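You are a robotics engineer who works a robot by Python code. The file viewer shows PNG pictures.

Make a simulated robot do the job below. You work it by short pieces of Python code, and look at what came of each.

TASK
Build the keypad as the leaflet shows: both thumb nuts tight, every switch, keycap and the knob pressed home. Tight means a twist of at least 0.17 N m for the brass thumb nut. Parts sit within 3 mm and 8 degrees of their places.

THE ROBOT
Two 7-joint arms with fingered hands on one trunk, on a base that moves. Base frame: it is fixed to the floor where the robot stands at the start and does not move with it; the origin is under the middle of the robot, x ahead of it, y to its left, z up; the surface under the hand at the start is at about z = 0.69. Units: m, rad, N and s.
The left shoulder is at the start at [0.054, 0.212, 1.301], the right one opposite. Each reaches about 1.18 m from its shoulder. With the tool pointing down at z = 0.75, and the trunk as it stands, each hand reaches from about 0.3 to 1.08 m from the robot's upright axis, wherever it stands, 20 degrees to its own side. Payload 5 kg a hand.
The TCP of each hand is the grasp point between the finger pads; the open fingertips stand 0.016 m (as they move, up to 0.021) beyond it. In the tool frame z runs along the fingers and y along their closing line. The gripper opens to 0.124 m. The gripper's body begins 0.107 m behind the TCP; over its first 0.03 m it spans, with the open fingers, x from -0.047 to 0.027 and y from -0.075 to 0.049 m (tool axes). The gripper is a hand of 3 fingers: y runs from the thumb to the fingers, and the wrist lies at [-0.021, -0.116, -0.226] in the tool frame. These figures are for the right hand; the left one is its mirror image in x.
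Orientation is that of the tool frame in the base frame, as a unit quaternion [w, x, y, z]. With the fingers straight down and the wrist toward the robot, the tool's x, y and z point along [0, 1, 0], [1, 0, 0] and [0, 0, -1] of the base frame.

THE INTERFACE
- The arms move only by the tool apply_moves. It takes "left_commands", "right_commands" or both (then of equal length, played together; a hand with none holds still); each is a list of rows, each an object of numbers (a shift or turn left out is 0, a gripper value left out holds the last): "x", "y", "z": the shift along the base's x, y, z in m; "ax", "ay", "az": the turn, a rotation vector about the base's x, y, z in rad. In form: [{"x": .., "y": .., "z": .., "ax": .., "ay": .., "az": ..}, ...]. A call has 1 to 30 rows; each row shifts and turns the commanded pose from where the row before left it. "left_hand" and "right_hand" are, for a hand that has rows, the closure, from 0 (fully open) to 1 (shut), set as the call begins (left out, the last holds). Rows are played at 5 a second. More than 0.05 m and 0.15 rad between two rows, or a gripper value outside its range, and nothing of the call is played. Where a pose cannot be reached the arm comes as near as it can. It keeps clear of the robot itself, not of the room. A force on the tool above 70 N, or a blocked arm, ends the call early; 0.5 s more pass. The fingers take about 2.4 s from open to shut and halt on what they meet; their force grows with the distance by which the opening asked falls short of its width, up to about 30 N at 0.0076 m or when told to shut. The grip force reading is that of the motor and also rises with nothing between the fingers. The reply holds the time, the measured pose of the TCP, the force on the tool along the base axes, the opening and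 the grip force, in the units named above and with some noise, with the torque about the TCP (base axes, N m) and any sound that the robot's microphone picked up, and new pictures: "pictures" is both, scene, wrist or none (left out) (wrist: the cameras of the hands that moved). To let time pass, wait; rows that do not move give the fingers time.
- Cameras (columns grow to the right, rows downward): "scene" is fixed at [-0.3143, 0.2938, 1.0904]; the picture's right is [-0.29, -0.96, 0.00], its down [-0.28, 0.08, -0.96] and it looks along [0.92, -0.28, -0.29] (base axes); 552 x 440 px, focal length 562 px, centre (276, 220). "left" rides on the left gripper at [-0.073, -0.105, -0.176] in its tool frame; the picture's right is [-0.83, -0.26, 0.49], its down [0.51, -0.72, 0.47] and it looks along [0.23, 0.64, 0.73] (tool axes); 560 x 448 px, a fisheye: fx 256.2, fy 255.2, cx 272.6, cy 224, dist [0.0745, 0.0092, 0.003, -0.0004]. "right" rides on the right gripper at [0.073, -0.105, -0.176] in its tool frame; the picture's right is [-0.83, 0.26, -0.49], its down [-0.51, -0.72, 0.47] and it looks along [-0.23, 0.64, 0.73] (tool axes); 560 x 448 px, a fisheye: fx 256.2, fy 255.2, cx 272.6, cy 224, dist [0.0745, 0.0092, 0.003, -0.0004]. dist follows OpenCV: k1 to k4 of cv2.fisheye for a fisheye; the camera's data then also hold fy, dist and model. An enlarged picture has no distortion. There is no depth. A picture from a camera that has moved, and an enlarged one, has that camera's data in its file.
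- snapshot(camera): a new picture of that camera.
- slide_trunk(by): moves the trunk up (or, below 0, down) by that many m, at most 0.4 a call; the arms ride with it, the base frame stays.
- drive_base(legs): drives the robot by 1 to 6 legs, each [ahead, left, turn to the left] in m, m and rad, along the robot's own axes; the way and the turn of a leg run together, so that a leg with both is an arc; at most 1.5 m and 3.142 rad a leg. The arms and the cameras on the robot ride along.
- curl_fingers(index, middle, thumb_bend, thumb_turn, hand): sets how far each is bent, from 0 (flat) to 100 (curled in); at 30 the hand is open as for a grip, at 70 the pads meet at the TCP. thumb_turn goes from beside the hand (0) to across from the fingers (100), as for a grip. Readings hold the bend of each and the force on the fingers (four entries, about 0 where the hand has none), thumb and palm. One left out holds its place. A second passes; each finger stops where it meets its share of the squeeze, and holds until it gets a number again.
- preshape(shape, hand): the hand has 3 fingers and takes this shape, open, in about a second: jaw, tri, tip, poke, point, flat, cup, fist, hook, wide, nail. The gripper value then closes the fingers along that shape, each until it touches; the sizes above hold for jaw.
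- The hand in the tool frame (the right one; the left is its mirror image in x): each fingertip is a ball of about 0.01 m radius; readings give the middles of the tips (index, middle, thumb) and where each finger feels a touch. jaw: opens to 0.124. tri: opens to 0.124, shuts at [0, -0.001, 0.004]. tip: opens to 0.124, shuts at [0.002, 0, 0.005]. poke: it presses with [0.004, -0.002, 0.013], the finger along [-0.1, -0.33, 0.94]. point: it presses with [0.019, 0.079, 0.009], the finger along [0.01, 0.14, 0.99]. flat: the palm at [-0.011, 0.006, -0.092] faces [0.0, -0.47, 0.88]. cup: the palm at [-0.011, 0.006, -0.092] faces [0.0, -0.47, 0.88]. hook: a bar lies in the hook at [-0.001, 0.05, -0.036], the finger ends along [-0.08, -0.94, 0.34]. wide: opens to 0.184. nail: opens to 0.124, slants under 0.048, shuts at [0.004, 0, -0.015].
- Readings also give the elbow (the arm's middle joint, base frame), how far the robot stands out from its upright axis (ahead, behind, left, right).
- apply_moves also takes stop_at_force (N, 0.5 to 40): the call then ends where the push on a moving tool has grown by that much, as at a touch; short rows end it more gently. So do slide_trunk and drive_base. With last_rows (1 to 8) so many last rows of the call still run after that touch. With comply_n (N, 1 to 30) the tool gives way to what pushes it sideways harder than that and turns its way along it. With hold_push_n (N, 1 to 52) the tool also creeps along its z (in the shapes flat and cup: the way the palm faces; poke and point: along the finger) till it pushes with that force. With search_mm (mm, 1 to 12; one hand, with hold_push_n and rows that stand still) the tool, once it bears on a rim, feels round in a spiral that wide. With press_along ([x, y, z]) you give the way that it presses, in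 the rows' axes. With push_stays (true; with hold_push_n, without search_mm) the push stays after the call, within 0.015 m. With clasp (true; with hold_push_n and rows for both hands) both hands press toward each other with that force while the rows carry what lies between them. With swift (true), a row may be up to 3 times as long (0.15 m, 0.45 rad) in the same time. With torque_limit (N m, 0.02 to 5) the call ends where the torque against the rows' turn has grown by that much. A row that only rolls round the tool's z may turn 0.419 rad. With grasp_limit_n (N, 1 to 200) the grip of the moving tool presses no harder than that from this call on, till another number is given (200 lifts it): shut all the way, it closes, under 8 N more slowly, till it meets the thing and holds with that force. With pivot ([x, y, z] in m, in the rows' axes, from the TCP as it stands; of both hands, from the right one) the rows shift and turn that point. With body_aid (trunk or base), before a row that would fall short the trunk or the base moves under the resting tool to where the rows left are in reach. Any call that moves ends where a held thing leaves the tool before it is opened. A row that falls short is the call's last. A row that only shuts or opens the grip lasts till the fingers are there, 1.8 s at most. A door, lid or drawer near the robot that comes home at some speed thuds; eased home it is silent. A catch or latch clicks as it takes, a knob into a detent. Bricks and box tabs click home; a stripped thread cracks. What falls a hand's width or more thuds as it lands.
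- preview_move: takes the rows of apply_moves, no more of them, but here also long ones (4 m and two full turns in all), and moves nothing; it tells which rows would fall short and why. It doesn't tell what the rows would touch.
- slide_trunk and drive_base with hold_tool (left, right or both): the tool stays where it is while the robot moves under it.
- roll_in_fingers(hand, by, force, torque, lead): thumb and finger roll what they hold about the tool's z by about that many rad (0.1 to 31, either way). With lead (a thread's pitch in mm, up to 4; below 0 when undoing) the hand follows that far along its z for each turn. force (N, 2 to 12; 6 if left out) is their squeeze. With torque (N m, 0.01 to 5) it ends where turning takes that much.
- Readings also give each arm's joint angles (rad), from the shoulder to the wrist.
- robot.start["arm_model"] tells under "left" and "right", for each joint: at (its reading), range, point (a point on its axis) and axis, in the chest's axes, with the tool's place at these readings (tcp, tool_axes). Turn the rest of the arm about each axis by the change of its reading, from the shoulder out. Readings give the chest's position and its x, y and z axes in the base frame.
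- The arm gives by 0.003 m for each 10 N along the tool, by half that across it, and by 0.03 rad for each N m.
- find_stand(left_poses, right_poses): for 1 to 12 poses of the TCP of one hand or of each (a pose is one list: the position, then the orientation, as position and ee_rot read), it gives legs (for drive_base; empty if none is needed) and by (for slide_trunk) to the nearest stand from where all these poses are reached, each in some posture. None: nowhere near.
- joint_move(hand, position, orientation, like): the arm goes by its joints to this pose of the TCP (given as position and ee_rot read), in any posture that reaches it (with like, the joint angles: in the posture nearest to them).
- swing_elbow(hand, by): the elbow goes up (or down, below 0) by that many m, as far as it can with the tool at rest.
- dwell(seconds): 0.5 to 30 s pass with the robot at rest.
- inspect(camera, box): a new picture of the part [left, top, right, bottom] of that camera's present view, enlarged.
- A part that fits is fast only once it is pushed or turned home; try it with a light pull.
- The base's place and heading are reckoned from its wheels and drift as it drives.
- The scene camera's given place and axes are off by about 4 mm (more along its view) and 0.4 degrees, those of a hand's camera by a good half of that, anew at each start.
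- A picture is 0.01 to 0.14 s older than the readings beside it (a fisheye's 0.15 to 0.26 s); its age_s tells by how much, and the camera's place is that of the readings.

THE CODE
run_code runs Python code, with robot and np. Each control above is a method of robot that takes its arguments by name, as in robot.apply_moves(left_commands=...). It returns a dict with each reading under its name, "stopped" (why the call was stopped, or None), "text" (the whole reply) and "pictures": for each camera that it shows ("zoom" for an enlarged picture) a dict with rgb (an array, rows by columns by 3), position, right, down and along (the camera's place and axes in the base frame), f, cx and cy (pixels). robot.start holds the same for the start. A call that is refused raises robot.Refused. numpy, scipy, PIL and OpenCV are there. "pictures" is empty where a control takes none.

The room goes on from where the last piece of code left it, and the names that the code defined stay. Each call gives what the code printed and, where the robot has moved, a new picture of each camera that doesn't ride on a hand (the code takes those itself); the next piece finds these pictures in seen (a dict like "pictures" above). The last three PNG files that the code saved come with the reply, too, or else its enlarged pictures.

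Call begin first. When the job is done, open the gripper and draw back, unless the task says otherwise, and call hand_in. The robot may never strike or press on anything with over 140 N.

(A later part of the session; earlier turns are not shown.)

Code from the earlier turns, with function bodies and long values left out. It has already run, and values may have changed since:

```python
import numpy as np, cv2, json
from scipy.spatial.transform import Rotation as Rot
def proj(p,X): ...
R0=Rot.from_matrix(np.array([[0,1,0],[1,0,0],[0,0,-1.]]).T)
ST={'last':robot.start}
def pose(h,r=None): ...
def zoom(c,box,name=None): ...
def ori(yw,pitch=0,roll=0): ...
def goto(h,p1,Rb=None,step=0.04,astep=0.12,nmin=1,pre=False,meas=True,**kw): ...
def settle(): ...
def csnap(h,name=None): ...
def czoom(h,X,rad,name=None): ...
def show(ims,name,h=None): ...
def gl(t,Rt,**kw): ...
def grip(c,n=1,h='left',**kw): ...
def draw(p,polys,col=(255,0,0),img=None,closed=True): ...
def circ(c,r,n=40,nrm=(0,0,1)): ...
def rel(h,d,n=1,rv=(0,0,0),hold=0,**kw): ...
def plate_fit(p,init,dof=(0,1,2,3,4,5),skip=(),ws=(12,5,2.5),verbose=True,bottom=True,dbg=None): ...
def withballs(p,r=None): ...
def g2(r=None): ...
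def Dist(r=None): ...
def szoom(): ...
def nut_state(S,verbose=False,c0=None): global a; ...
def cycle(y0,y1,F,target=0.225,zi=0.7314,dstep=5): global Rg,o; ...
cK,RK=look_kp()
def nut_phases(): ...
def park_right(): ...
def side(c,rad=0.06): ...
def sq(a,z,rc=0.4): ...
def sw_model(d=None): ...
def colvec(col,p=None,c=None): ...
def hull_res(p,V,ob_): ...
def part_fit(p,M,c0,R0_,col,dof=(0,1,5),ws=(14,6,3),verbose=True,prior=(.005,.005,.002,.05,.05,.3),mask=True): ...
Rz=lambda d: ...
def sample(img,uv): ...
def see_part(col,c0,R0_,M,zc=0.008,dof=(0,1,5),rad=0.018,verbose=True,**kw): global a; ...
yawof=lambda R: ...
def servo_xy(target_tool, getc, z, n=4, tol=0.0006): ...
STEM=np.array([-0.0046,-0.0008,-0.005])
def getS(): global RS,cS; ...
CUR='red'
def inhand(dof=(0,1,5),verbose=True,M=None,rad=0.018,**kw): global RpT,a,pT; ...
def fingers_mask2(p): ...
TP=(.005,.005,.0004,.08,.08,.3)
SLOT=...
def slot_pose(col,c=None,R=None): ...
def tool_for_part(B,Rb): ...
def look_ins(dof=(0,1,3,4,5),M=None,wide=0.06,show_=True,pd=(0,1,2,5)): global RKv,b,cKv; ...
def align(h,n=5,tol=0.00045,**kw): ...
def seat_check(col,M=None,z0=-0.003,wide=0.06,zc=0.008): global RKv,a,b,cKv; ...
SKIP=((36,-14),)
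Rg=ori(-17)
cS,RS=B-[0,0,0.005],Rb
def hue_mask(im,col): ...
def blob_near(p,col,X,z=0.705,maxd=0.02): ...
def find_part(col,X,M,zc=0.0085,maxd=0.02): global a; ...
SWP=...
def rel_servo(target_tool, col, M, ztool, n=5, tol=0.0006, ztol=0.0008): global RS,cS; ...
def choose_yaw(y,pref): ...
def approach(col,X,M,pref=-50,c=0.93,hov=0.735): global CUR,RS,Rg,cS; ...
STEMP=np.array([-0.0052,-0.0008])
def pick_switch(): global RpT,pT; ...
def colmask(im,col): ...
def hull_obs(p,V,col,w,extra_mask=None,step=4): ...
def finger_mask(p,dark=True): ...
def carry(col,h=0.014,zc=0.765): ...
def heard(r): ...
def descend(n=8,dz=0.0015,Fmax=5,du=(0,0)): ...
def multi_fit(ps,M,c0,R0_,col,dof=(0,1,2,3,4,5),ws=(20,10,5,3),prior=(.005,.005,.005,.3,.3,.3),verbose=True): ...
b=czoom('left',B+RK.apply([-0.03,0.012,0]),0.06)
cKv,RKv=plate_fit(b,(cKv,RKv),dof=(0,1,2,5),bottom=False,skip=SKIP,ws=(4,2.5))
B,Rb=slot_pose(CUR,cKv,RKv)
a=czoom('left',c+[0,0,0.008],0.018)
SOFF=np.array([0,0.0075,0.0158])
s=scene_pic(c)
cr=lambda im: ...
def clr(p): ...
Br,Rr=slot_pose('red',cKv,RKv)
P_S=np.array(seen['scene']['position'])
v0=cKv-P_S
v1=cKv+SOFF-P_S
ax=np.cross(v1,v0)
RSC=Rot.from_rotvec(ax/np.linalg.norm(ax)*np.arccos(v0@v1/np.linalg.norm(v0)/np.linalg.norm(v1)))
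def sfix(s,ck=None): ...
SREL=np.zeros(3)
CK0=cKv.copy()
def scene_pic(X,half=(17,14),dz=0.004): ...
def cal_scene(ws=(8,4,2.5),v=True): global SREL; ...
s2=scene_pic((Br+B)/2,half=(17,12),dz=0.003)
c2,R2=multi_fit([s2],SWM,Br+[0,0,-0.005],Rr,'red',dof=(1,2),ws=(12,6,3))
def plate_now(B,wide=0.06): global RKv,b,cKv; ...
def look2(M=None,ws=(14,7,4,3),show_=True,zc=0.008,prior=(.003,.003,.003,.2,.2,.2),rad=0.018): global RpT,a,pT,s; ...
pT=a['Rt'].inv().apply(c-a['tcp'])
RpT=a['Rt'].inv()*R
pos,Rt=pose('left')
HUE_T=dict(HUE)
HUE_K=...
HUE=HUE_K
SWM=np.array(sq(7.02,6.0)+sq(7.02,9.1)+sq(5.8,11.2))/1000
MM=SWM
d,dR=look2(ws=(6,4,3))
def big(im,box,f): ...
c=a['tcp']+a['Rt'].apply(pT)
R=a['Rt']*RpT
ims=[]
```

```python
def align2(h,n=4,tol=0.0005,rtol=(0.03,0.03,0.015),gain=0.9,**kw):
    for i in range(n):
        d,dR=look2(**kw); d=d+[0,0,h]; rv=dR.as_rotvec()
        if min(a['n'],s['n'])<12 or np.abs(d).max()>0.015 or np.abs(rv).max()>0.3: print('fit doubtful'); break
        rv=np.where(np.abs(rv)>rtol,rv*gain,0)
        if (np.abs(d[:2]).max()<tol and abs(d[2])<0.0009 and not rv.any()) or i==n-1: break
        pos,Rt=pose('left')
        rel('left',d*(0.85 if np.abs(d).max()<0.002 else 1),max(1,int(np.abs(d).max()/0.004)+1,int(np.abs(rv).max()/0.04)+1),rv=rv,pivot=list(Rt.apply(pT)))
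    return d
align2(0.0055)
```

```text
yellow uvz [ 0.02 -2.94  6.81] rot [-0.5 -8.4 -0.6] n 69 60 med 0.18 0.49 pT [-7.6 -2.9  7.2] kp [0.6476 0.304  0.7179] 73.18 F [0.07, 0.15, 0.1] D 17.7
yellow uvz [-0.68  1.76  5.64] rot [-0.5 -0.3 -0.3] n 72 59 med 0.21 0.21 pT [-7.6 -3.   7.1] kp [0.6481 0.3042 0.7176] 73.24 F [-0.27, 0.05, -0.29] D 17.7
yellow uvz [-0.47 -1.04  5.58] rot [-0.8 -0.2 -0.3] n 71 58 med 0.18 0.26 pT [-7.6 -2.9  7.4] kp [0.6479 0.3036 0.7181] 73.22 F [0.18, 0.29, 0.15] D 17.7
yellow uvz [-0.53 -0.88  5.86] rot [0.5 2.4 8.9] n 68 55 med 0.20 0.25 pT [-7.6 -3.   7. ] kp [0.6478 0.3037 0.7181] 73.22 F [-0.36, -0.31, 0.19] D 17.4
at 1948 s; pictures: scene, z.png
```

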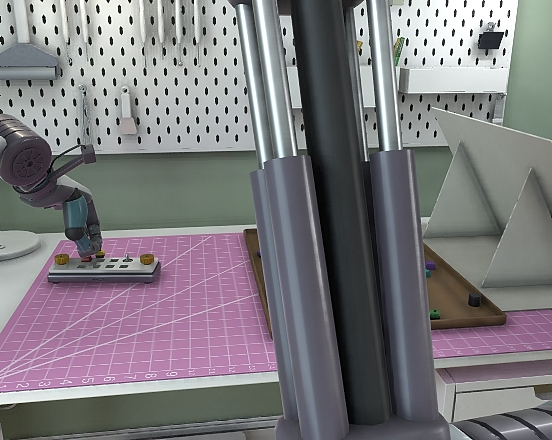

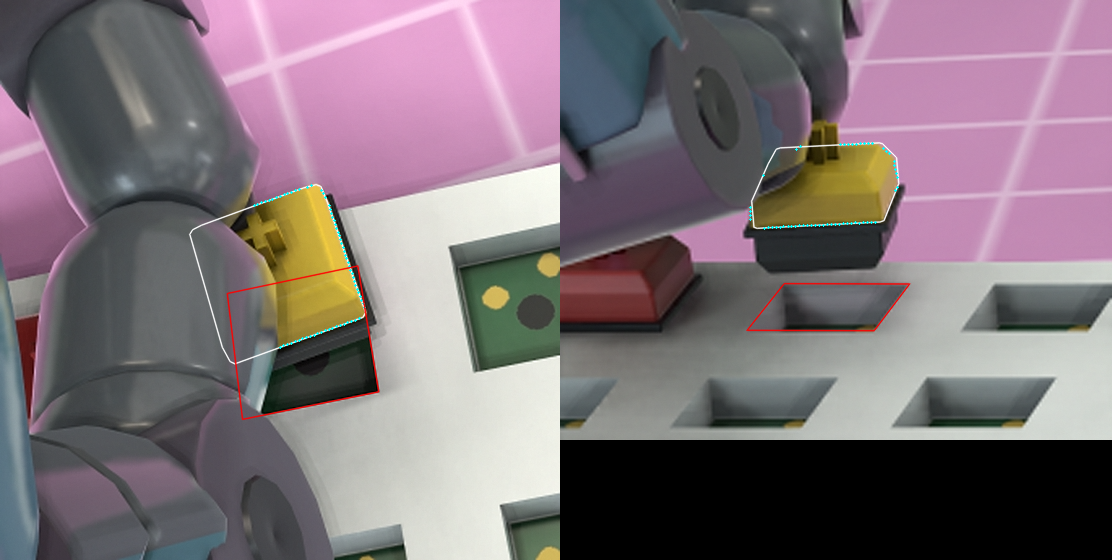

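```python
d,dR=look2(show_=False); pos,Rt=pose('left'); rv=dR.as_rotvec()*[0,0.6,1]
rel('left',d+[0,0,0.003],4,rv=rv,pivot=list(Rt.apply(pT)))
d,dR=look2()
```

```text
yellow uvz [-0.49 -0.89  5.87] rot [0.7 2.5 9.3] n 69 53 med 0.17 0.26 pT [-7.6 -3.   7. ] kp [0.6479 0.3037 0.7181] 73.22 F [-0.08, -0.02, -0.17] D 17.4
yellow uvz [-0.09  0.43  2.98] rot [0.9 1.2 0.9] n 68 55 med 0.06 0.03 pT [-7.6 -3.   7. ] kp [0.648  0.3026 0.718 ] 73.16 F [-0.15, 0.65, -0.45] D 17.4
at 1951 s; pictures: scene, z.png
```

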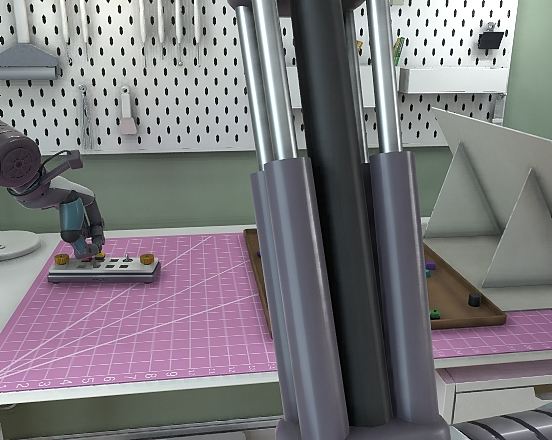

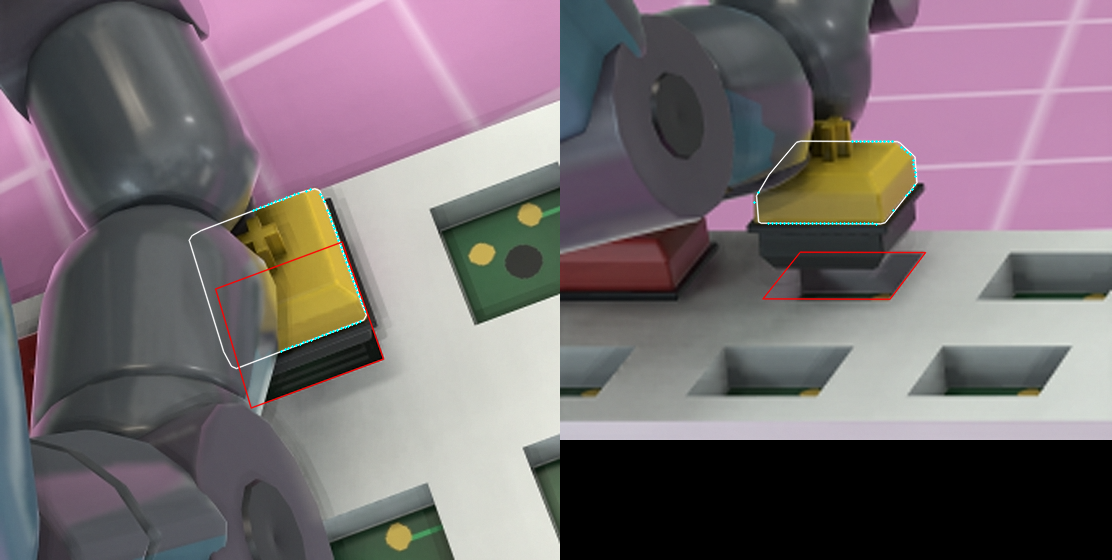

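```python
for i in range(3):
    r=descend(1,dz=0.0015); d,dR=look2()
    if np.abs(d[:2]).max()>0.0012 or np.abs(dR.as_rotvec()).max()>0.08 or d[2]>0.001: break
```

```text
z 0.7233 D 17.4 F [0.25, 0.26, 0.14] ff 1.8 1.8 
yellow uvz [-0.11  0.37  1.  ] rot [1.  0.8 0.8] n 69 56 med 0.08 0.17 pT [-7.6 -3.   7. ] kp [0.6469 0.3044 0.7178] 73.26 F [-0.01, -0.12, -0.1] D 17.4
z 0.7225 D 17.4 F [-0.09, -0.05, 0.18] ff 1.8 1.9 
yellow uvz [-0.01  0.3  -0.33] rot [0.8 1.  0.8] n 68 53 med 0.12 0.19 pT [-7.6 -3.   6.9] kp [0.6476 0.3038 0.7179] 73.24 F [0.18, 0.18, 0.28] D 17.4
z 0.7215 D 17.4 F [-0.14, 0.29, 0.14] ff 1.7 1.7 
yellow uvz [-0.06  0.37 -1.35] rot [0.7 1.4 0.8] n 68 56 med 0.04 0.03 pT [-7.6 -3.1  7. ] kp [0.6482 0.3042 0.7182] 73.24 F [0.35, -0.6, -0.05] D 17.4
at 1954 s; pictures: scene, z.png
```

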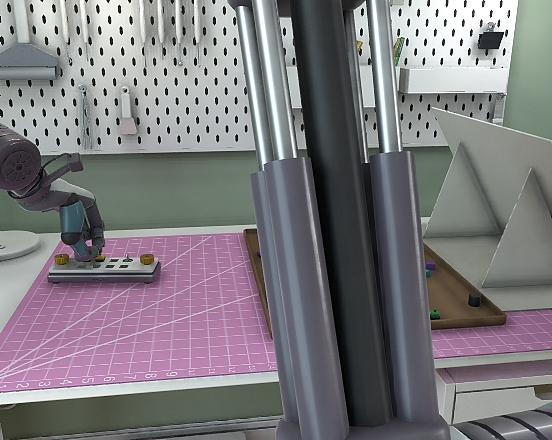

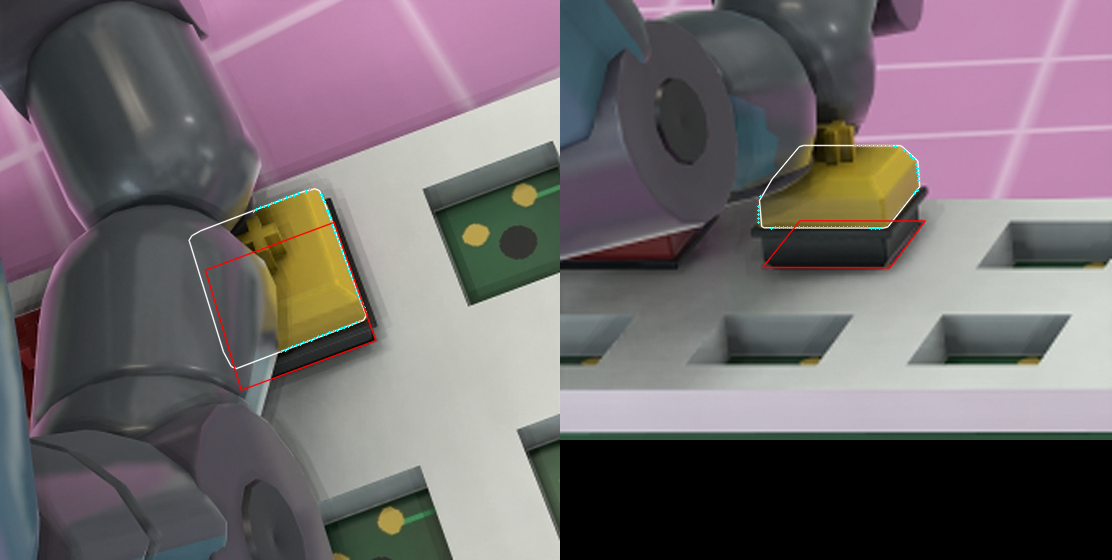

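```python
for i in range(3):
    r=descend(1,dz=0.0012); d,dR=look2()
    if np.abs(d[:2]).max()>0.0012 or np.abs(dR.as_rotvec()).max()>0.08 or d[2]>0.0036 or np.abs(r['left_mean force']).max()>1.5: break
```

```text
z 0.7204 D 16.3 F [0.61, 0.15, 0.71] ff 0.0 0.0 
yellow uvz [-0.19 -0.03 -4.75] rot [-1.4 -2.2 -0.1] n 61 75 med 0.24 0.28 pT [-7.3 -2.9  8.6] kp [0.6477 0.3037 0.7183] 73.23 F [0.83, -0.41, 1.27] D 16.3
at 1956 s; pictures: scene, z.png
```

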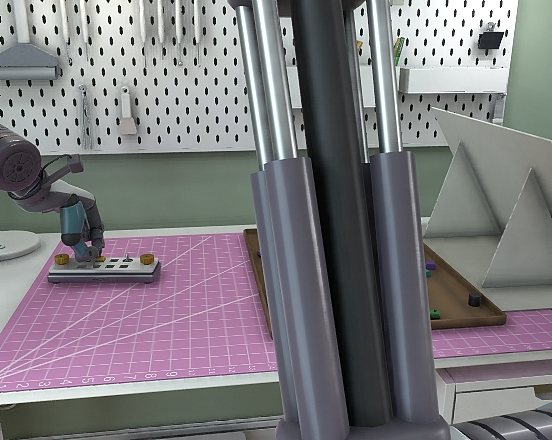

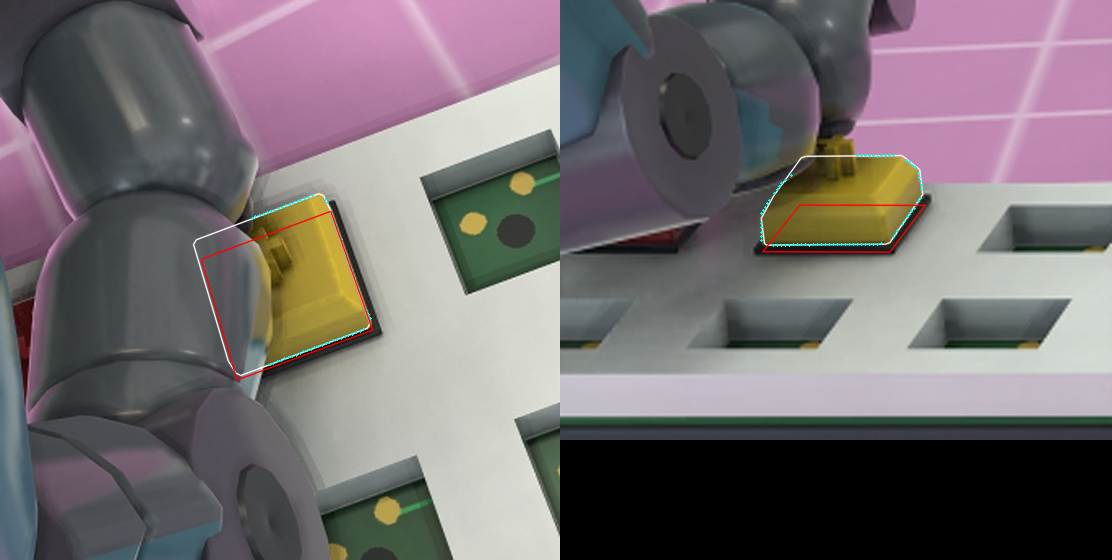

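```python
def press_switch(col,Fm=7):
    pos,Rt=pose('left')
    if pos[2]<0.729: rel('left',[0,0,0.73-pos[2]],3)
    grip(1.0,1,grasp_limit_n=3)
    B,Rb=slot_pose(col); Rg_=ori(yawof(RK)-90); t=B-Rg_.apply([STEM[0],STEM[1],0]); t[2]=0.728
    goto('left',t,Rg_,step=0.006,astep=0.06); settle(); plate_now(B); B,Rb=slot_pose(col,cKv,RKv)
    q=b['Rt'].inv().apply(B-b['tcp']); e=q[:2]-np.array(STEM[:2]); print('off',(e*1000).round(1))
    if np.abs(e).max()>0.0008: rel('left',b['Rt'].apply([e[0],e[1],0]),1)
    r=rel('left',[0,0,-0.003],2)
    r=descend(9,dz=0.001,Fmax=Fm); ok='snap' in heard(r)
    if ok: r=descend(1,dz=0.0006,Fmax=Fm)
    rel('left',[0,0,0.012],3); return ok
ok=press_switch('yellow'); print(ok)
rel('left',RK.apply([0.012,0,0.003]),2,hold=1); SKIP=((36,-14),(12,-14)); seat_check('yellow',z0=-0.005)
```

```text
off [-0.7  0.8]
z 0.7230 D 16.3 F [0.07, -0.26, -0.22] ff 0.0 0.1 
z 0.7221 D 16.3 F [0.08, 0.01, 0.58] ff 0.0 0.0 
z 0.7220 D 16.3 F [0.79, 0.15, 2.73] ff 0.0 0.0 
  ! heard: snap
z 0.7219 D 16.3 F [0.41, 0.77, 4.62] ff 4.2 0.0 heard: snap
z 0.7218 D 16.3 F [-0.31, 1.2, 6.24] ff 4.6 6.1 
True
yellow z only -4.75 (med 0.64) free: [-0.6   1.08 -2.83] [-0.1  0.2  0.1] n 119 med 0.02
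at 1966 s; pictures: scene, z.png
```

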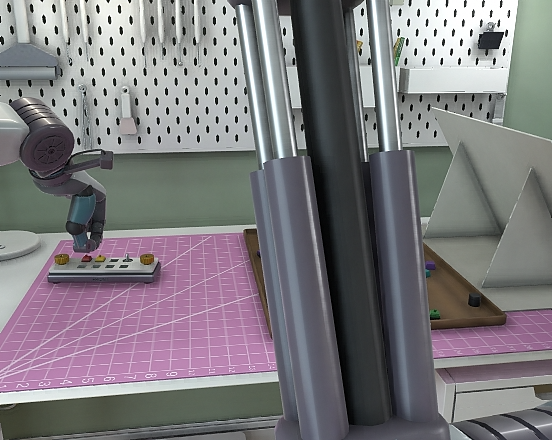

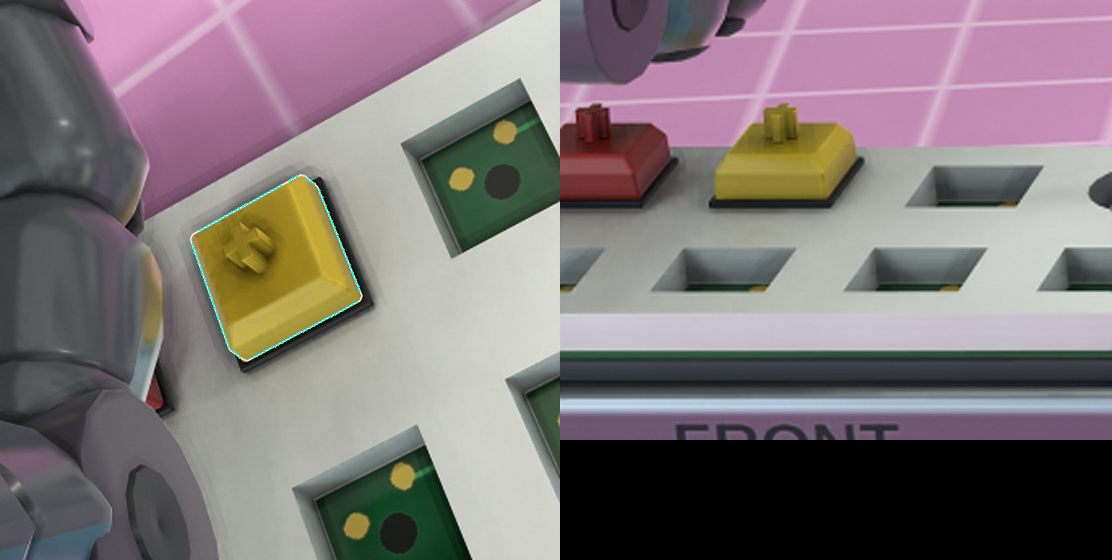

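```python
SWM=np.array(sq(7.07,6.0)+sq(7.07,9.1)+sq(5.83,11.2))/1000; MM=SWM
HUE=HUE_T
print(approach('teal',SWP['teal'],SWM,pref=-55)); print(cS,yawof(RS),ST['last']['left_elbow']); w=csnap('left'); show([a['dbg'],w],'z.png')
```

```text
teal n 115 med 0.07 c [ 0.3539 -0.1156  0.697 ] ypr [43.9  0.   0. ] tool [-18.3  -4.   37.3]
True
[ 0.3539 -0.1156  0.697 ] -46.07061071833526 [0.3493, 0.4421, 0.9254]
at 1973 s; pictures: scene, z.png
```

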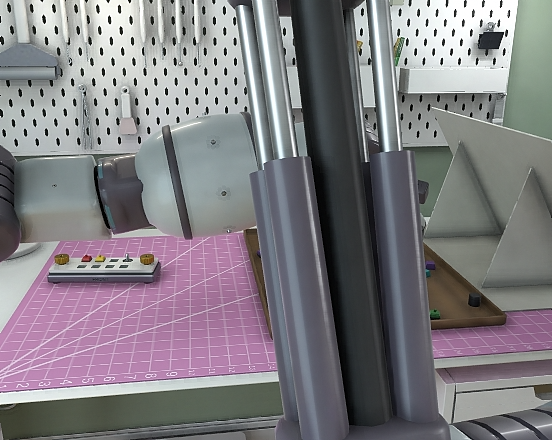

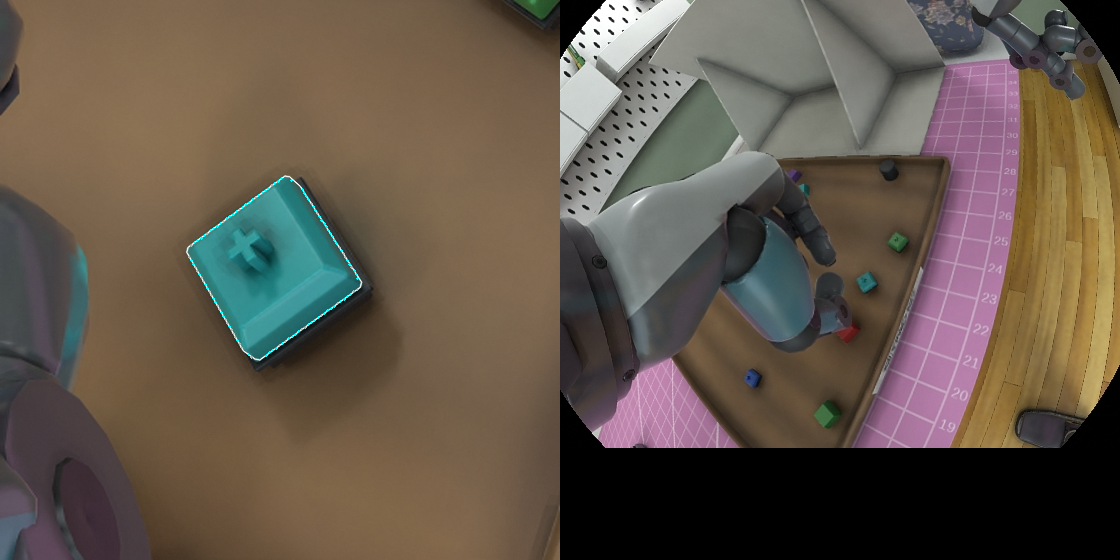

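```python
def touch_down(n=8,dz=0.0007,thr=1.1):
    for i in range(n):
        r=rel('left',[0,0,-dz],1,hold=2); F=r['left_mean force']
        print('   z %.4f'%r['left_position'][2],F,[t is not None for t in r['left_touch']])
        if F[2]>thr or np.abs(F[:2]).max()>2: return True
    return False
def pick_switch2():
    global pT,RpT
    t=cS-Rg.apply([*STEMP,0]); t[2]=0.712
    goto('left',t+[0,0,0.010],Rg,step=0.01,astep=0.09); goto('left',t,Rg,step=0.005)
    rel_servo(STEMP,CUR,SWM,0.0115,n=2); grip(0.972,2,grasp_limit_n=5); print(*g2()); e=rel_servo(STEMP,CUR,SWM,0.0075,n=3); i0=a['dbg']
    touch_down(7); settle(); c_,R_=see_part(CUR,cS,RS,SWM); i1=a['dbg']; zt=(a['tcp']-c_)[2]
    r=grip(1.0,5,grasp_limit_n=5); print(*g2(),r.get('left_touch'))
    r=rel('left',[0,0,0.005],2,hold=1); print(*g2(),r.get('left_touch'))
    pT=np.array([-0.0052,-0.0018,0.0055]); RpT=Rg.inv()*Rz(-5)*RS; inhand(); inhand(dof=(0,1,3,4,5),prior=TP); p1=pT.copy()
    r=rel('left',[0,0,0.008],2,hold=1); inhand(dof=(0,1,3,4,5),prior=TP); print('moved in hand',((pT-p1)*1000).round(2),'D %.1f'%(Dist()*1000)); show([i0,i1,a['dbg']],'z.png')
pick_switch2()
```

```text
e [-0.5  2.1  2.4] n 72 med 0.24 yaw -46.0 [0.24, 0.34, -0.18]
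  e [ 0.2 -0.7  0.5] n 64 med 0.23 yaw -46.0 [0.1, 0.42, -0.08]
D 25.7 x [-6.3, -2.9] z [723.2, 726.4] ff 0.1 0.1 gf 0.1 F [0.2, 0.2, 0.4] [0.02, -0.16, -0.04] Tz 0.0
  e [ 0.3 -0.6  4.5] n 60 med 0.24 yaw -46.1 [-0.21, 0.29, 0.26]
  e [-0.6 -0.1  0.5] n 60 med 0.23 yaw -46.1 [-0.13, -0.02, -0.34]
  e [1.  0.6 0.1] n 46 med 0.15 yaw -46.3 [-0.03, -0.03, -0.23]
Traceback (most recent call last):
  File "code270", line 17, in <module>
    pick_switch2()
    ~~~~~~~~~~~~^^
  File "code270", line 12, in pick_switch2
    touch_down(7); settle(); c_,R_=see_part(CUR,cS,RS,SWM); i1=a['dbg']; zt=(a['tcp']-c_)[2]
    ~~~~~~~~~~^^^
  File "code270", line 4, in touch_down
    print('   z %.4f'%r['left_position'][2],F,[t is not None for t in r['left_touch']])
                                                                      ~^^^^^^^^^^^^^^
KeyError: 'left_touch'
at 1981 s; pictures: scene, 3014_zoom.png, 3017_zoom.png, 3020_zoom.png
```

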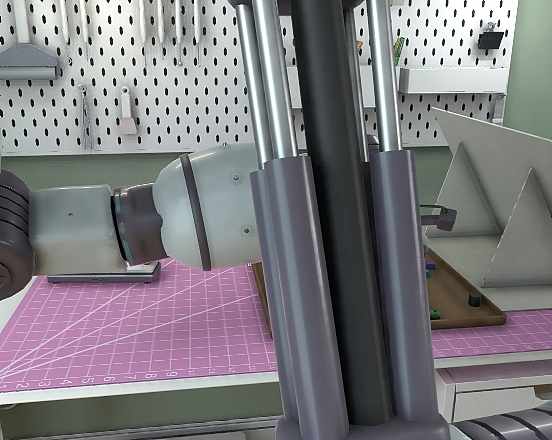

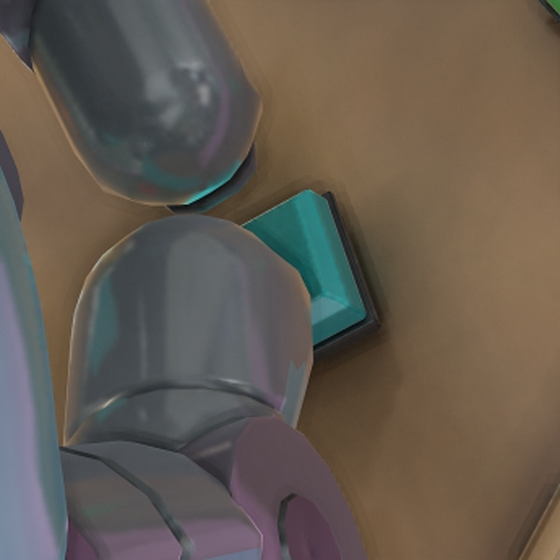

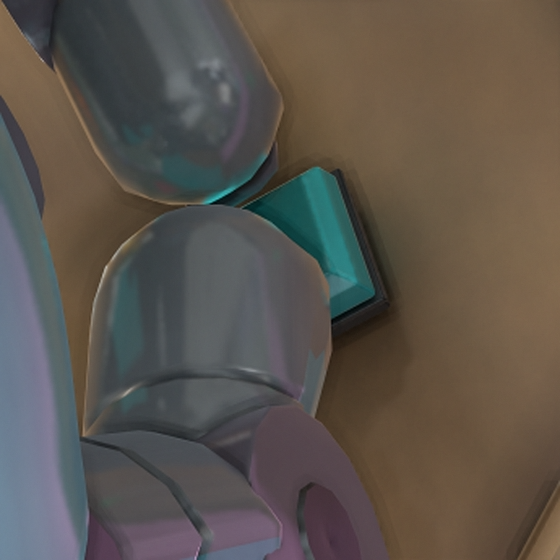

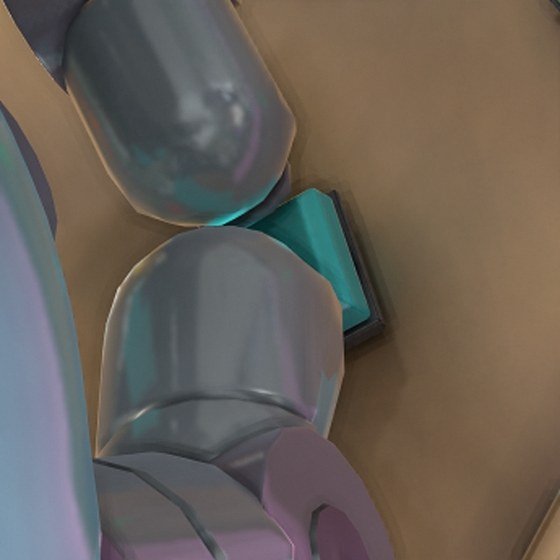

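```python
def touch_down(n=8,dz=0.0007,thr=1.1):
    for i in range(n):
        r=rel('left',[0,0,-dz],1,hold=2); F=r['left_mean force']
        print('   z %.4f'%r['left_position'][2],F,r.get('left_touch'))
        if F[2]>thr or np.abs(F[:2]).max()>2: return True
    return False
def pick_b():
    global pT,RpT
    touch_down(7); settle(); c_,R_=see_part(CUR,cS,RS,SWM); i1=a['dbg']; zt=(a['tcp']-c_)[2]
    r=grip(1.0,5,grasp_limit_n=5); print(*g2(),r.get('left_touch'))
    r=rel('left',[0,0,0.005],2,hold=1); print(*g2(),r.get('left_touch'))
    pT=np.array([-0.0052,-0.0018,0.0055]); RpT=Rg.inv()*Rz(-5)*RS; inhand(); inhand(dof=(0,1,3,4,5),prior=TP); p1=pT.copy(); i2=a['dbg']
    r=rel('left',[0,0,0.008],2,hold=1); inhand(dof=(0,1,3,4,5),prior=TP); print('moved in hand',((pT-p1)*1000).round(2),'D %.1f'%(Dist()*1000)); show([i1,i2,a['dbg']],'z.png')
def pick_a():
    t=cS-Rg.apply([*STEMP,0]); t[2]=0.712
    goto('left',t+[0,0,0.010],Rg,step=0.01,astep=0.09); goto('left',t,Rg,step=0.005)
    rel_servo(STEMP,CUR,SWM,0.0115,n=2); grip(0.972,2,grasp_limit_n=5); print(*g2()); e=rel_servo(STEMP,CUR,SWM,0.0075,n=4)
rel_servo(STEMP,CUR,SWM,0.007,n=3); pick_b()
```

```text
e [0.9 0.7 0.6] n 45 med 0.15 yaw -46.2 [-0.07, 0.42, -0.24]
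  e [0.6 0.2 0.2] n 46 med 0.07 yaw -46.3 [-0.06, 0.24, -0.09]
   z 0.7029 [-0.13, -0.22, 0.38] None
   z 0.7028 [-0.2, -0.27, 0.0] None
   z 0.7018 [-0.22, -0.19, 1.24] [None, None, [0.0012, -0.0036, -0.0057]]
teal n 31 med 0.07 c [ 0.3569 -0.1166  0.697 ] ypr [-46.3   0.    0. ] tool [-4.9  2.   5.1]
D 19.3 x [-6.3, -3.2] z [716.8, 718.5] ff 2.5 1.5 gf 2.6 F [-0.2, 0.5, 1.5] [0.37, 0.07, 1.97] Tz -0.04 [[-0.0063, 0.0014, -0.0084], None, [-0.0036, -0.0024, -0.01]]
D 19.3 x [-6.3, -3.2] z [720.5, 722.2] ff 0.9 0.1 gf 2.8 F [0.3, 0.7, -1.2] None Tz 0.01 [[-0.0028, 0.0008, -0.0105], None, None]
teal n 43 med 0.05 c [ 0.356  -0.1149  0.7   ] ypr [-52.6  -0.1   0.1] tool [-4.2 -1.8  5.5]
teal n 43 med 0.18 c [ 0.3567 -0.1146  0.7   ] ypr [-52.6  -0.    5.1] tool [-3.4 -1.5  5.5]
teal n 45 med 0.15 c [ 0.3548 -0.1147  0.7087] ypr [-52.4   0.4   4.1] tool [-3.6 -1.6  5.5]
moved in hand [-0.15 -0.16 -0.  ] D 19.3
at 1988 s; pictures: scene, z.png
```

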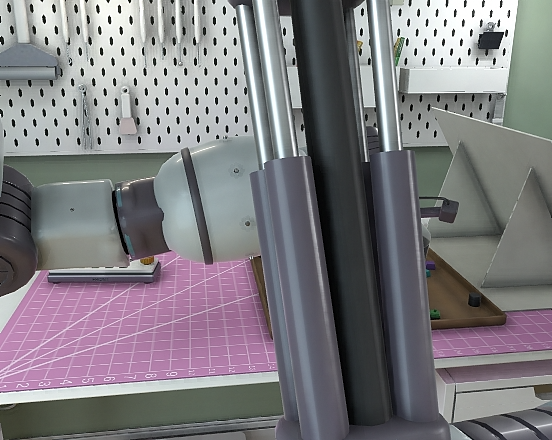

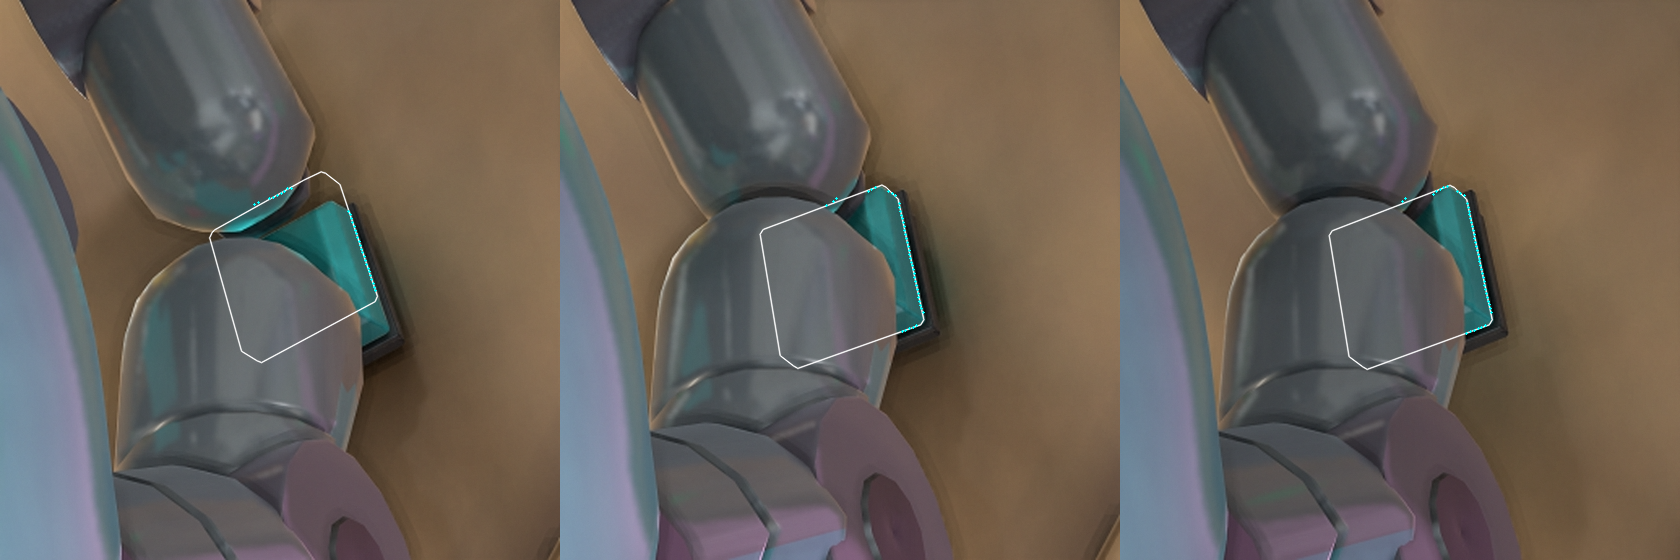

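```python
def finger_mask(p,dark=True):
    Cs=[proj(p,circ(tb,rr,nrm=tb-p['position'])).astype(np.float32) for tb,rr in zip(p.get('balls',[]),(0.0093,0.0105))]
    def m(e,n): return any(cv2.pointPolygonTest(C,(float(e[0]),float(e[1])),False)>=0 for C in Cs)
    p['Cs']=Cs
    return m
settle(); print(*g2(),ST['last'].get('left_touch')); inhand(dof=(0,1,3,4,5),prior=TP)
def carry(col,h=0.014,zc=0.765):
    global HUE
    pos,Rt=pose('left'); rel('left',[0,0,zc-pos[2]],5)
    B,Rb=slot_pose(col); t,Rg_=tool_for_part(B+[0,0,h],Rb); print('hand ypr',(Rg_*R0.inv()).as_euler('ZYX',degrees=True).round(1))
    r=gl(np.r_[t[:2],zc],Rg_,step=0.02,astep=0.07); print(*g2(),r['left_elbow']); HUE=HUE_K
    inhand(dof=(0,1,3,4,5),prior=TP,M=MM); t,Rg_=tool_for_part(B+[0,0,h],Rb)
    goto('left',t,Rg_,step=0.008,astep=0.05); look2(ws=(22,12,6,3)); return look2()
carry('teal',h=0.012)
```

```text
D 19.3 x [-6.3, -3.2] z [728.6, 730.3] ff 0.9 0.1 gf 2.8 F [1.1, 0.5, -0.5] [0.05, -0.04, 0.18] Tz -0.03 [[-0.0027, 0.0015, -0.0093], None, None]
teal n 45 med 0.15 c [ 0.355  -0.1146  0.7086] ypr [-52.3   0.5   3.5] tool [-3.7 -1.7  5.5]
hand ypr [-10.6  -0.2  -3.5]
D 19.3 x [-6.3, -3.2] z [780.6, 782.0] ff 0.9 0.9 gf 3.0 F [0.4, -0.1, 0.1] None Tz -0.02 [0.2968, 0.7077, 1.0203]
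teal n 45 med 0.09 c [0.6588 0.287  0.7591] ypr [-17.4  -0.5   0.6] tool [-3.6 -1.7  5.5]
teal uvz [ 1.09 -1.05 11.12] rot [-1.7  1.   0.1] n 42 44 med 0.08 0.33 pT [-3.7 -1.6  6.1] kp [0.6474 0.3034 0.7177] 73.19 F [-0.25, 0.2, -0.16] D 19.3
teal uvz [ 1.09 -1.07 11.15] rot [-1.5  1.   0.1] n 41 47 med 0.18 0.25 pT [-3.7 -1.6  6.1] kp [0.6474 0.3035 0.7176] 73.19 F [0.06, -0.21, -0.1] D 19.3
at 1998 s; pictures: scene, z.png
```

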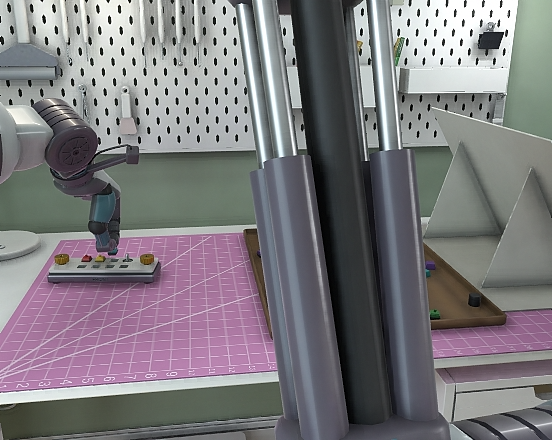

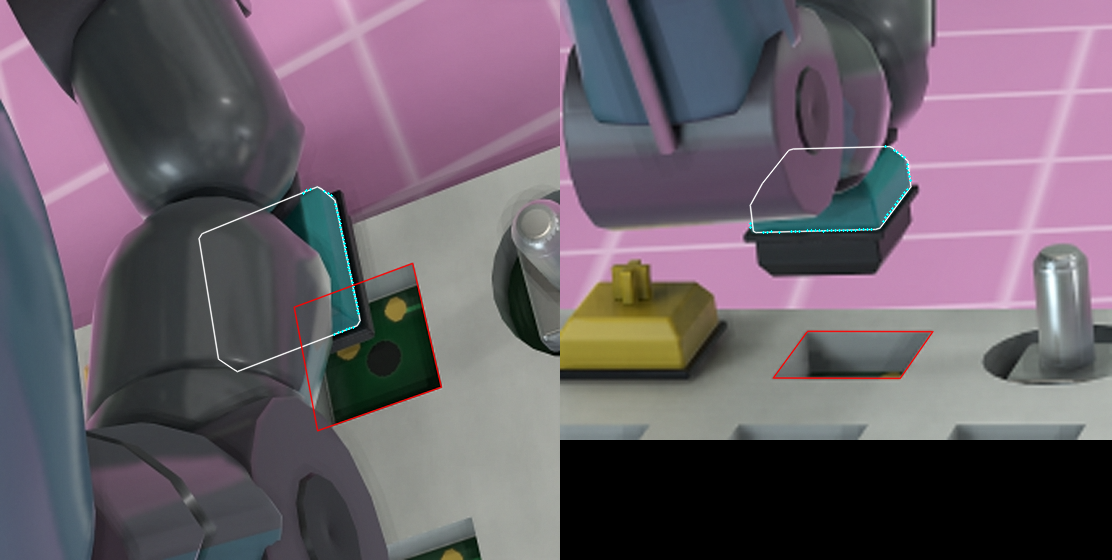

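```python
def insert(zend=-0.0036,n=9):
    for i in range(n):
        d,dR=look2(); z=-d[2]; ang=np.abs(dR.as_rotvec()).max(); F=ST['last']['left_mean force']
        if z<zend: return True
        if np.abs(d[:2]).max()>0.0016 or ang>0.09 or np.abs(F).max()>1.6 or min(a['n'],s['n'])<12: return False
        lat=np.where(np.abs(d[:2])>0.0004,d[:2]*0.8,0)
        dz=0.0013 if (np.abs(d[:2]).max()<0.00075 or z>0.0022 or z<-0.001) else 0
        r=rel('left',[lat[0],lat[1],-dz],1,hold=1); print('   ',r['left_wrist_force'],heard(r))
    return False
d=align2(0.0035,n=5)
if np.abs(d).max()<0.0012: print(insert())
```

```text
teal uvz [ 1.06 -1.05 11.14] rot [-1.6  0.9  0.1] n 42 48 med 0.15 0.26 pT [-3.7 -1.6  6.1] kp [0.6474 0.3034 0.7176] 73.19 F [-0.1, 0.01, -0.01] D 19.3
teal uvz [-1.09  1.36  4.12] rot [-2.   1.3 -0. ] n 41 45 med 0.17 0.24 pT [-3.8 -1.7  6.1] kp [0.6474 0.3035 0.7182] 73.14 F [-0.4, -0.09, 0.18] D 19.3
teal uvz [-0.05 -1.02  4.15] rot [-0.3  0.2 -0.5] n 43 48 med 0.19 0.13 pT [-3.7 -1.5  6. ] kp [0.648  0.3035 0.7179] 73.37 F [-0.17, -0.14, 0.17] D 19.3
teal uvz [0.28 0.51 2.93] rot [-0.1  1.1 -0.1] n 41 47 med 0.16 0.16 pT [-3.8 -1.6  6.1] kp [0.6475 0.3045 0.7179] 73.29 F [-0.3, -0.29, 0.25] D 19.3
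teal uvz [0.28 0.46 2.96] rot [ 0.1  0.9 -0.1] n 41 49 med 0.16 0.18 pT [-3.7 -1.7  5.9] kp [0.6475 0.3044 0.7181] 73.33 F [-0.11, -0.2, 0.03] D 19.3
    [0.2, -0.3, -0.2] 
teal uvz [ 0.21 -0.6   2.01] rot [-0.2  0.9 -0.2] n 44 39 med 0.24 0.25 pT [-3.8 -1.6  6. ] kp [0.6474 0.3042 0.7177] 73.34 F [0.04, 0.12, 0.31] D 19.3
    [0.4, -1.1, 1.5] 
teal uvz [-0.84 -0.58  0.94] rot [-0.1  1.  -0.1] n 42 46 med 0.05 0.23 pT [-3.7 -1.6  6.1] kp [0.6478 0.3042 0.718 ] 73.31 F [0.01, -0.03, 0.12] D 19.3
    [0.5, -0.1, 0.8] 
teal uvz [0.64 0.83 0.94] rot [-0.2  0.9 -0.3] n 42 47 med 0.12 0.03 pT [-3.7 -1.6  6.1] kp [0.6481 0.3044 0.7182] 73.28 F [-0.02, -0.2, 0.24] D 19.3
    [0.0, -0.3, 0.1] 
teal uvz [ 0.58 -0.13  1.04] rot [ 0.   1.  -0.2] n 42 33 med 0.05 0.23 pT [-3.7 -1.6  6. ] kp [0.6479 0.3046 0.7175] 73.32 F [-0.05, -0.03, -0.06] D 19.3
    [0.0, 0.2, -0.2] 
teal uvz [ 0.53 -0.23 -0.08] rot [-0.3  0.8 -0.3] n 43 48 med 0.22 0.22 pT [-3.7 -1.5  6.1] kp [0.6469 0.3042 0.7176] 73.29 F [-0.23, -0.15, 0.11] D 19.3
    [0.3, 0.0, 0.9] 
teal uvz [-0.3   0.58 -1.19] rot [ 4.  -0.5  0.8] n 46 50 med 0.17 0.27 pT [-3.7 -1.4  6. ] kp [0.6479 0.3042 0.7172] 73.24 F [0.31, 0.42, 0.04] D 19.3
    [-0.1, 0.6, -0.1] 
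teal uvz [-0.13 -0.14 -2.38] rot [4.4 1.1 0.2] n 44 48 med 0.21 0.30 pT [-3.4 -1.7  5.9] kp [0.6468 0.3046 0.7171] 73.33 F [0.34, 0.48, 0.14] D 19.3
    [-0.1, -0.5, -0.4] 
teal uvz [ 0.11 -0.2  -3.97] rot [ 5.3 -1.3 -0. ] n 45 47 med 0.22 0.46 pT [-3.3 -1.3  6.1] kp [0.6471 0.3036 0.7182] 73.31 F [-0.01, 0.02, 0.34] D 18.6
True
at 2011 s; pictures: scene, z.png
```

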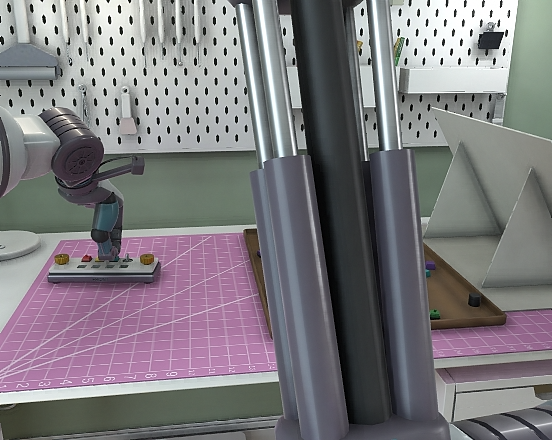

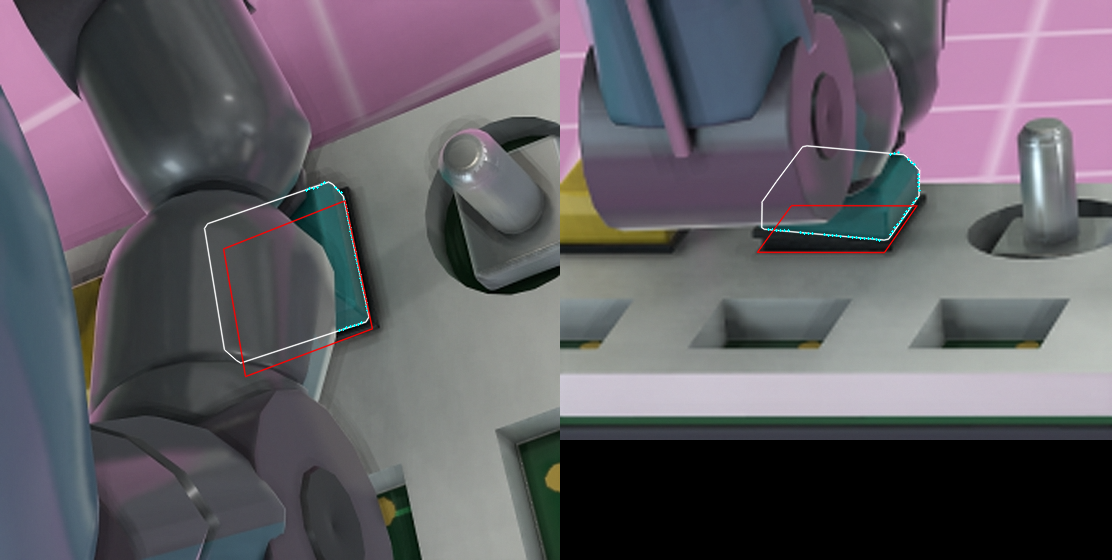

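```python
def release_press(col):
    global SKIP
    grip(0.955,3,grasp_limit_n=5); r=rel('left',[0,0,0.011],4,hold=1); print(*g2())
    B,Rb=slot_pose(col,cKv,RKv); s=scene_pic(B); c,R=multi_fit([s],SWM,B+[0,0,-0.0045],Rb,col,dof=(1,2,3),ws=(14,6,3),verbose=False); print('settled z %.2f'%((c-B)[2]*1000),np.degrees((R*Rb.inv()).as_rotvec()).round(1),s['n'])
    i0=s['dbg']
    if (c-B)[2]>-0.0025 or s['n']<20: show([i0],'z.png'); return False
    ok=press_switch(col); print('snap',ok)
    rel('left',RK.apply([0.012,0,0.003]),2,hold=1); SKIP=tuple(SKIP)+(SLOT[col],) if SLOT[col] not in SKIP else SKIP; seat_check(col,z0=-0.005); return ok
release_press('teal')
```

```text
D 26.3 x [-5.6, -2.5] z [746.1, 748.7] ff 0.0 0.0 gf 0.0 F [-0.2, -0.4, -0.2] None Tz 0.01
settled z -4.84 [-0.9  0.   0. ] 83
off [-1.1  0.6]
z 0.7239 D 17.1 F [0.05, 0.11, 0.74] ff 0.1 0.1 
z 0.7237 D 17.3 F [0.39, 0.3, 1.67] ff 0.0 0.1 
z 0.7235 D 17.3 F [0.66, 0.13, 2.62] ff 0.1 0.0 
  ! heard: snap
z 0.7226 D 17.1 F [0.56, 0.96, 4.15] ff 0.0 0.0 heard: snap
z 0.7225 D 17.1 F [0.01, 1.05, 4.48] ff 0.0 0.0 
snap True
teal z only -4.71 (med 0.25) free: [-0.14  0.32 -4.24] [0.2 0.5 0.1] n 119 med 0.06
at 2023 s; pictures: scene, z.png
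```

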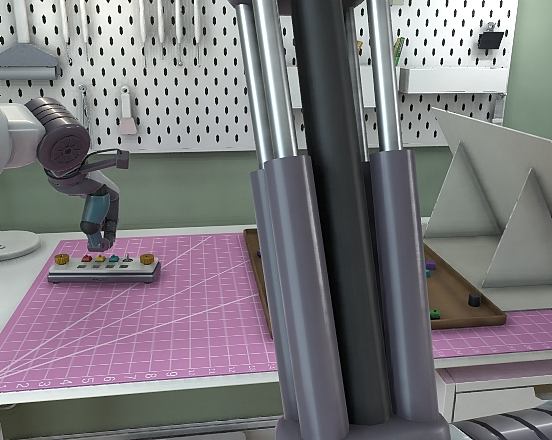

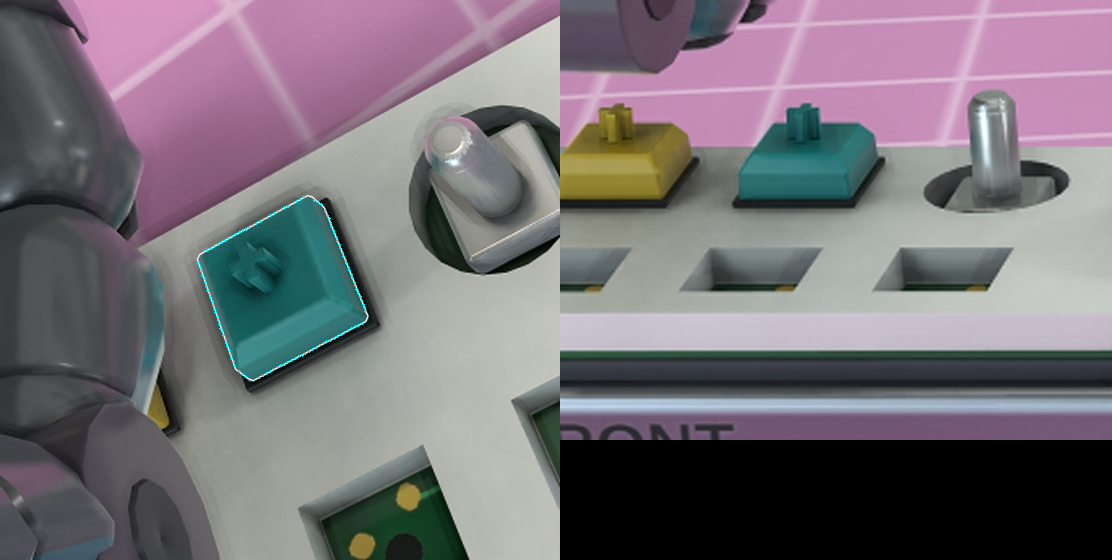

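```python
HUE=HUE_T
print(approach('purple',SWP['purple'],SWM,pref=-30)); print(cS,yawof(RS),ST['last']['left_elbow']); w=czoom('left',cS,0.07); show([a['dbg'],w],'z.png')
```

```text
purple n 111 med 0.24 c [0.6505 0.0183 0.697 ] ypr [4. 0. 0.] tool [-20.2  -1.1  37.2]
True
[0.6505 0.0183 0.697 ] 4.030211401230036 [0.3893, 0.5137, 0.9732]
at 2028 s; pictures: scene, z.png
```

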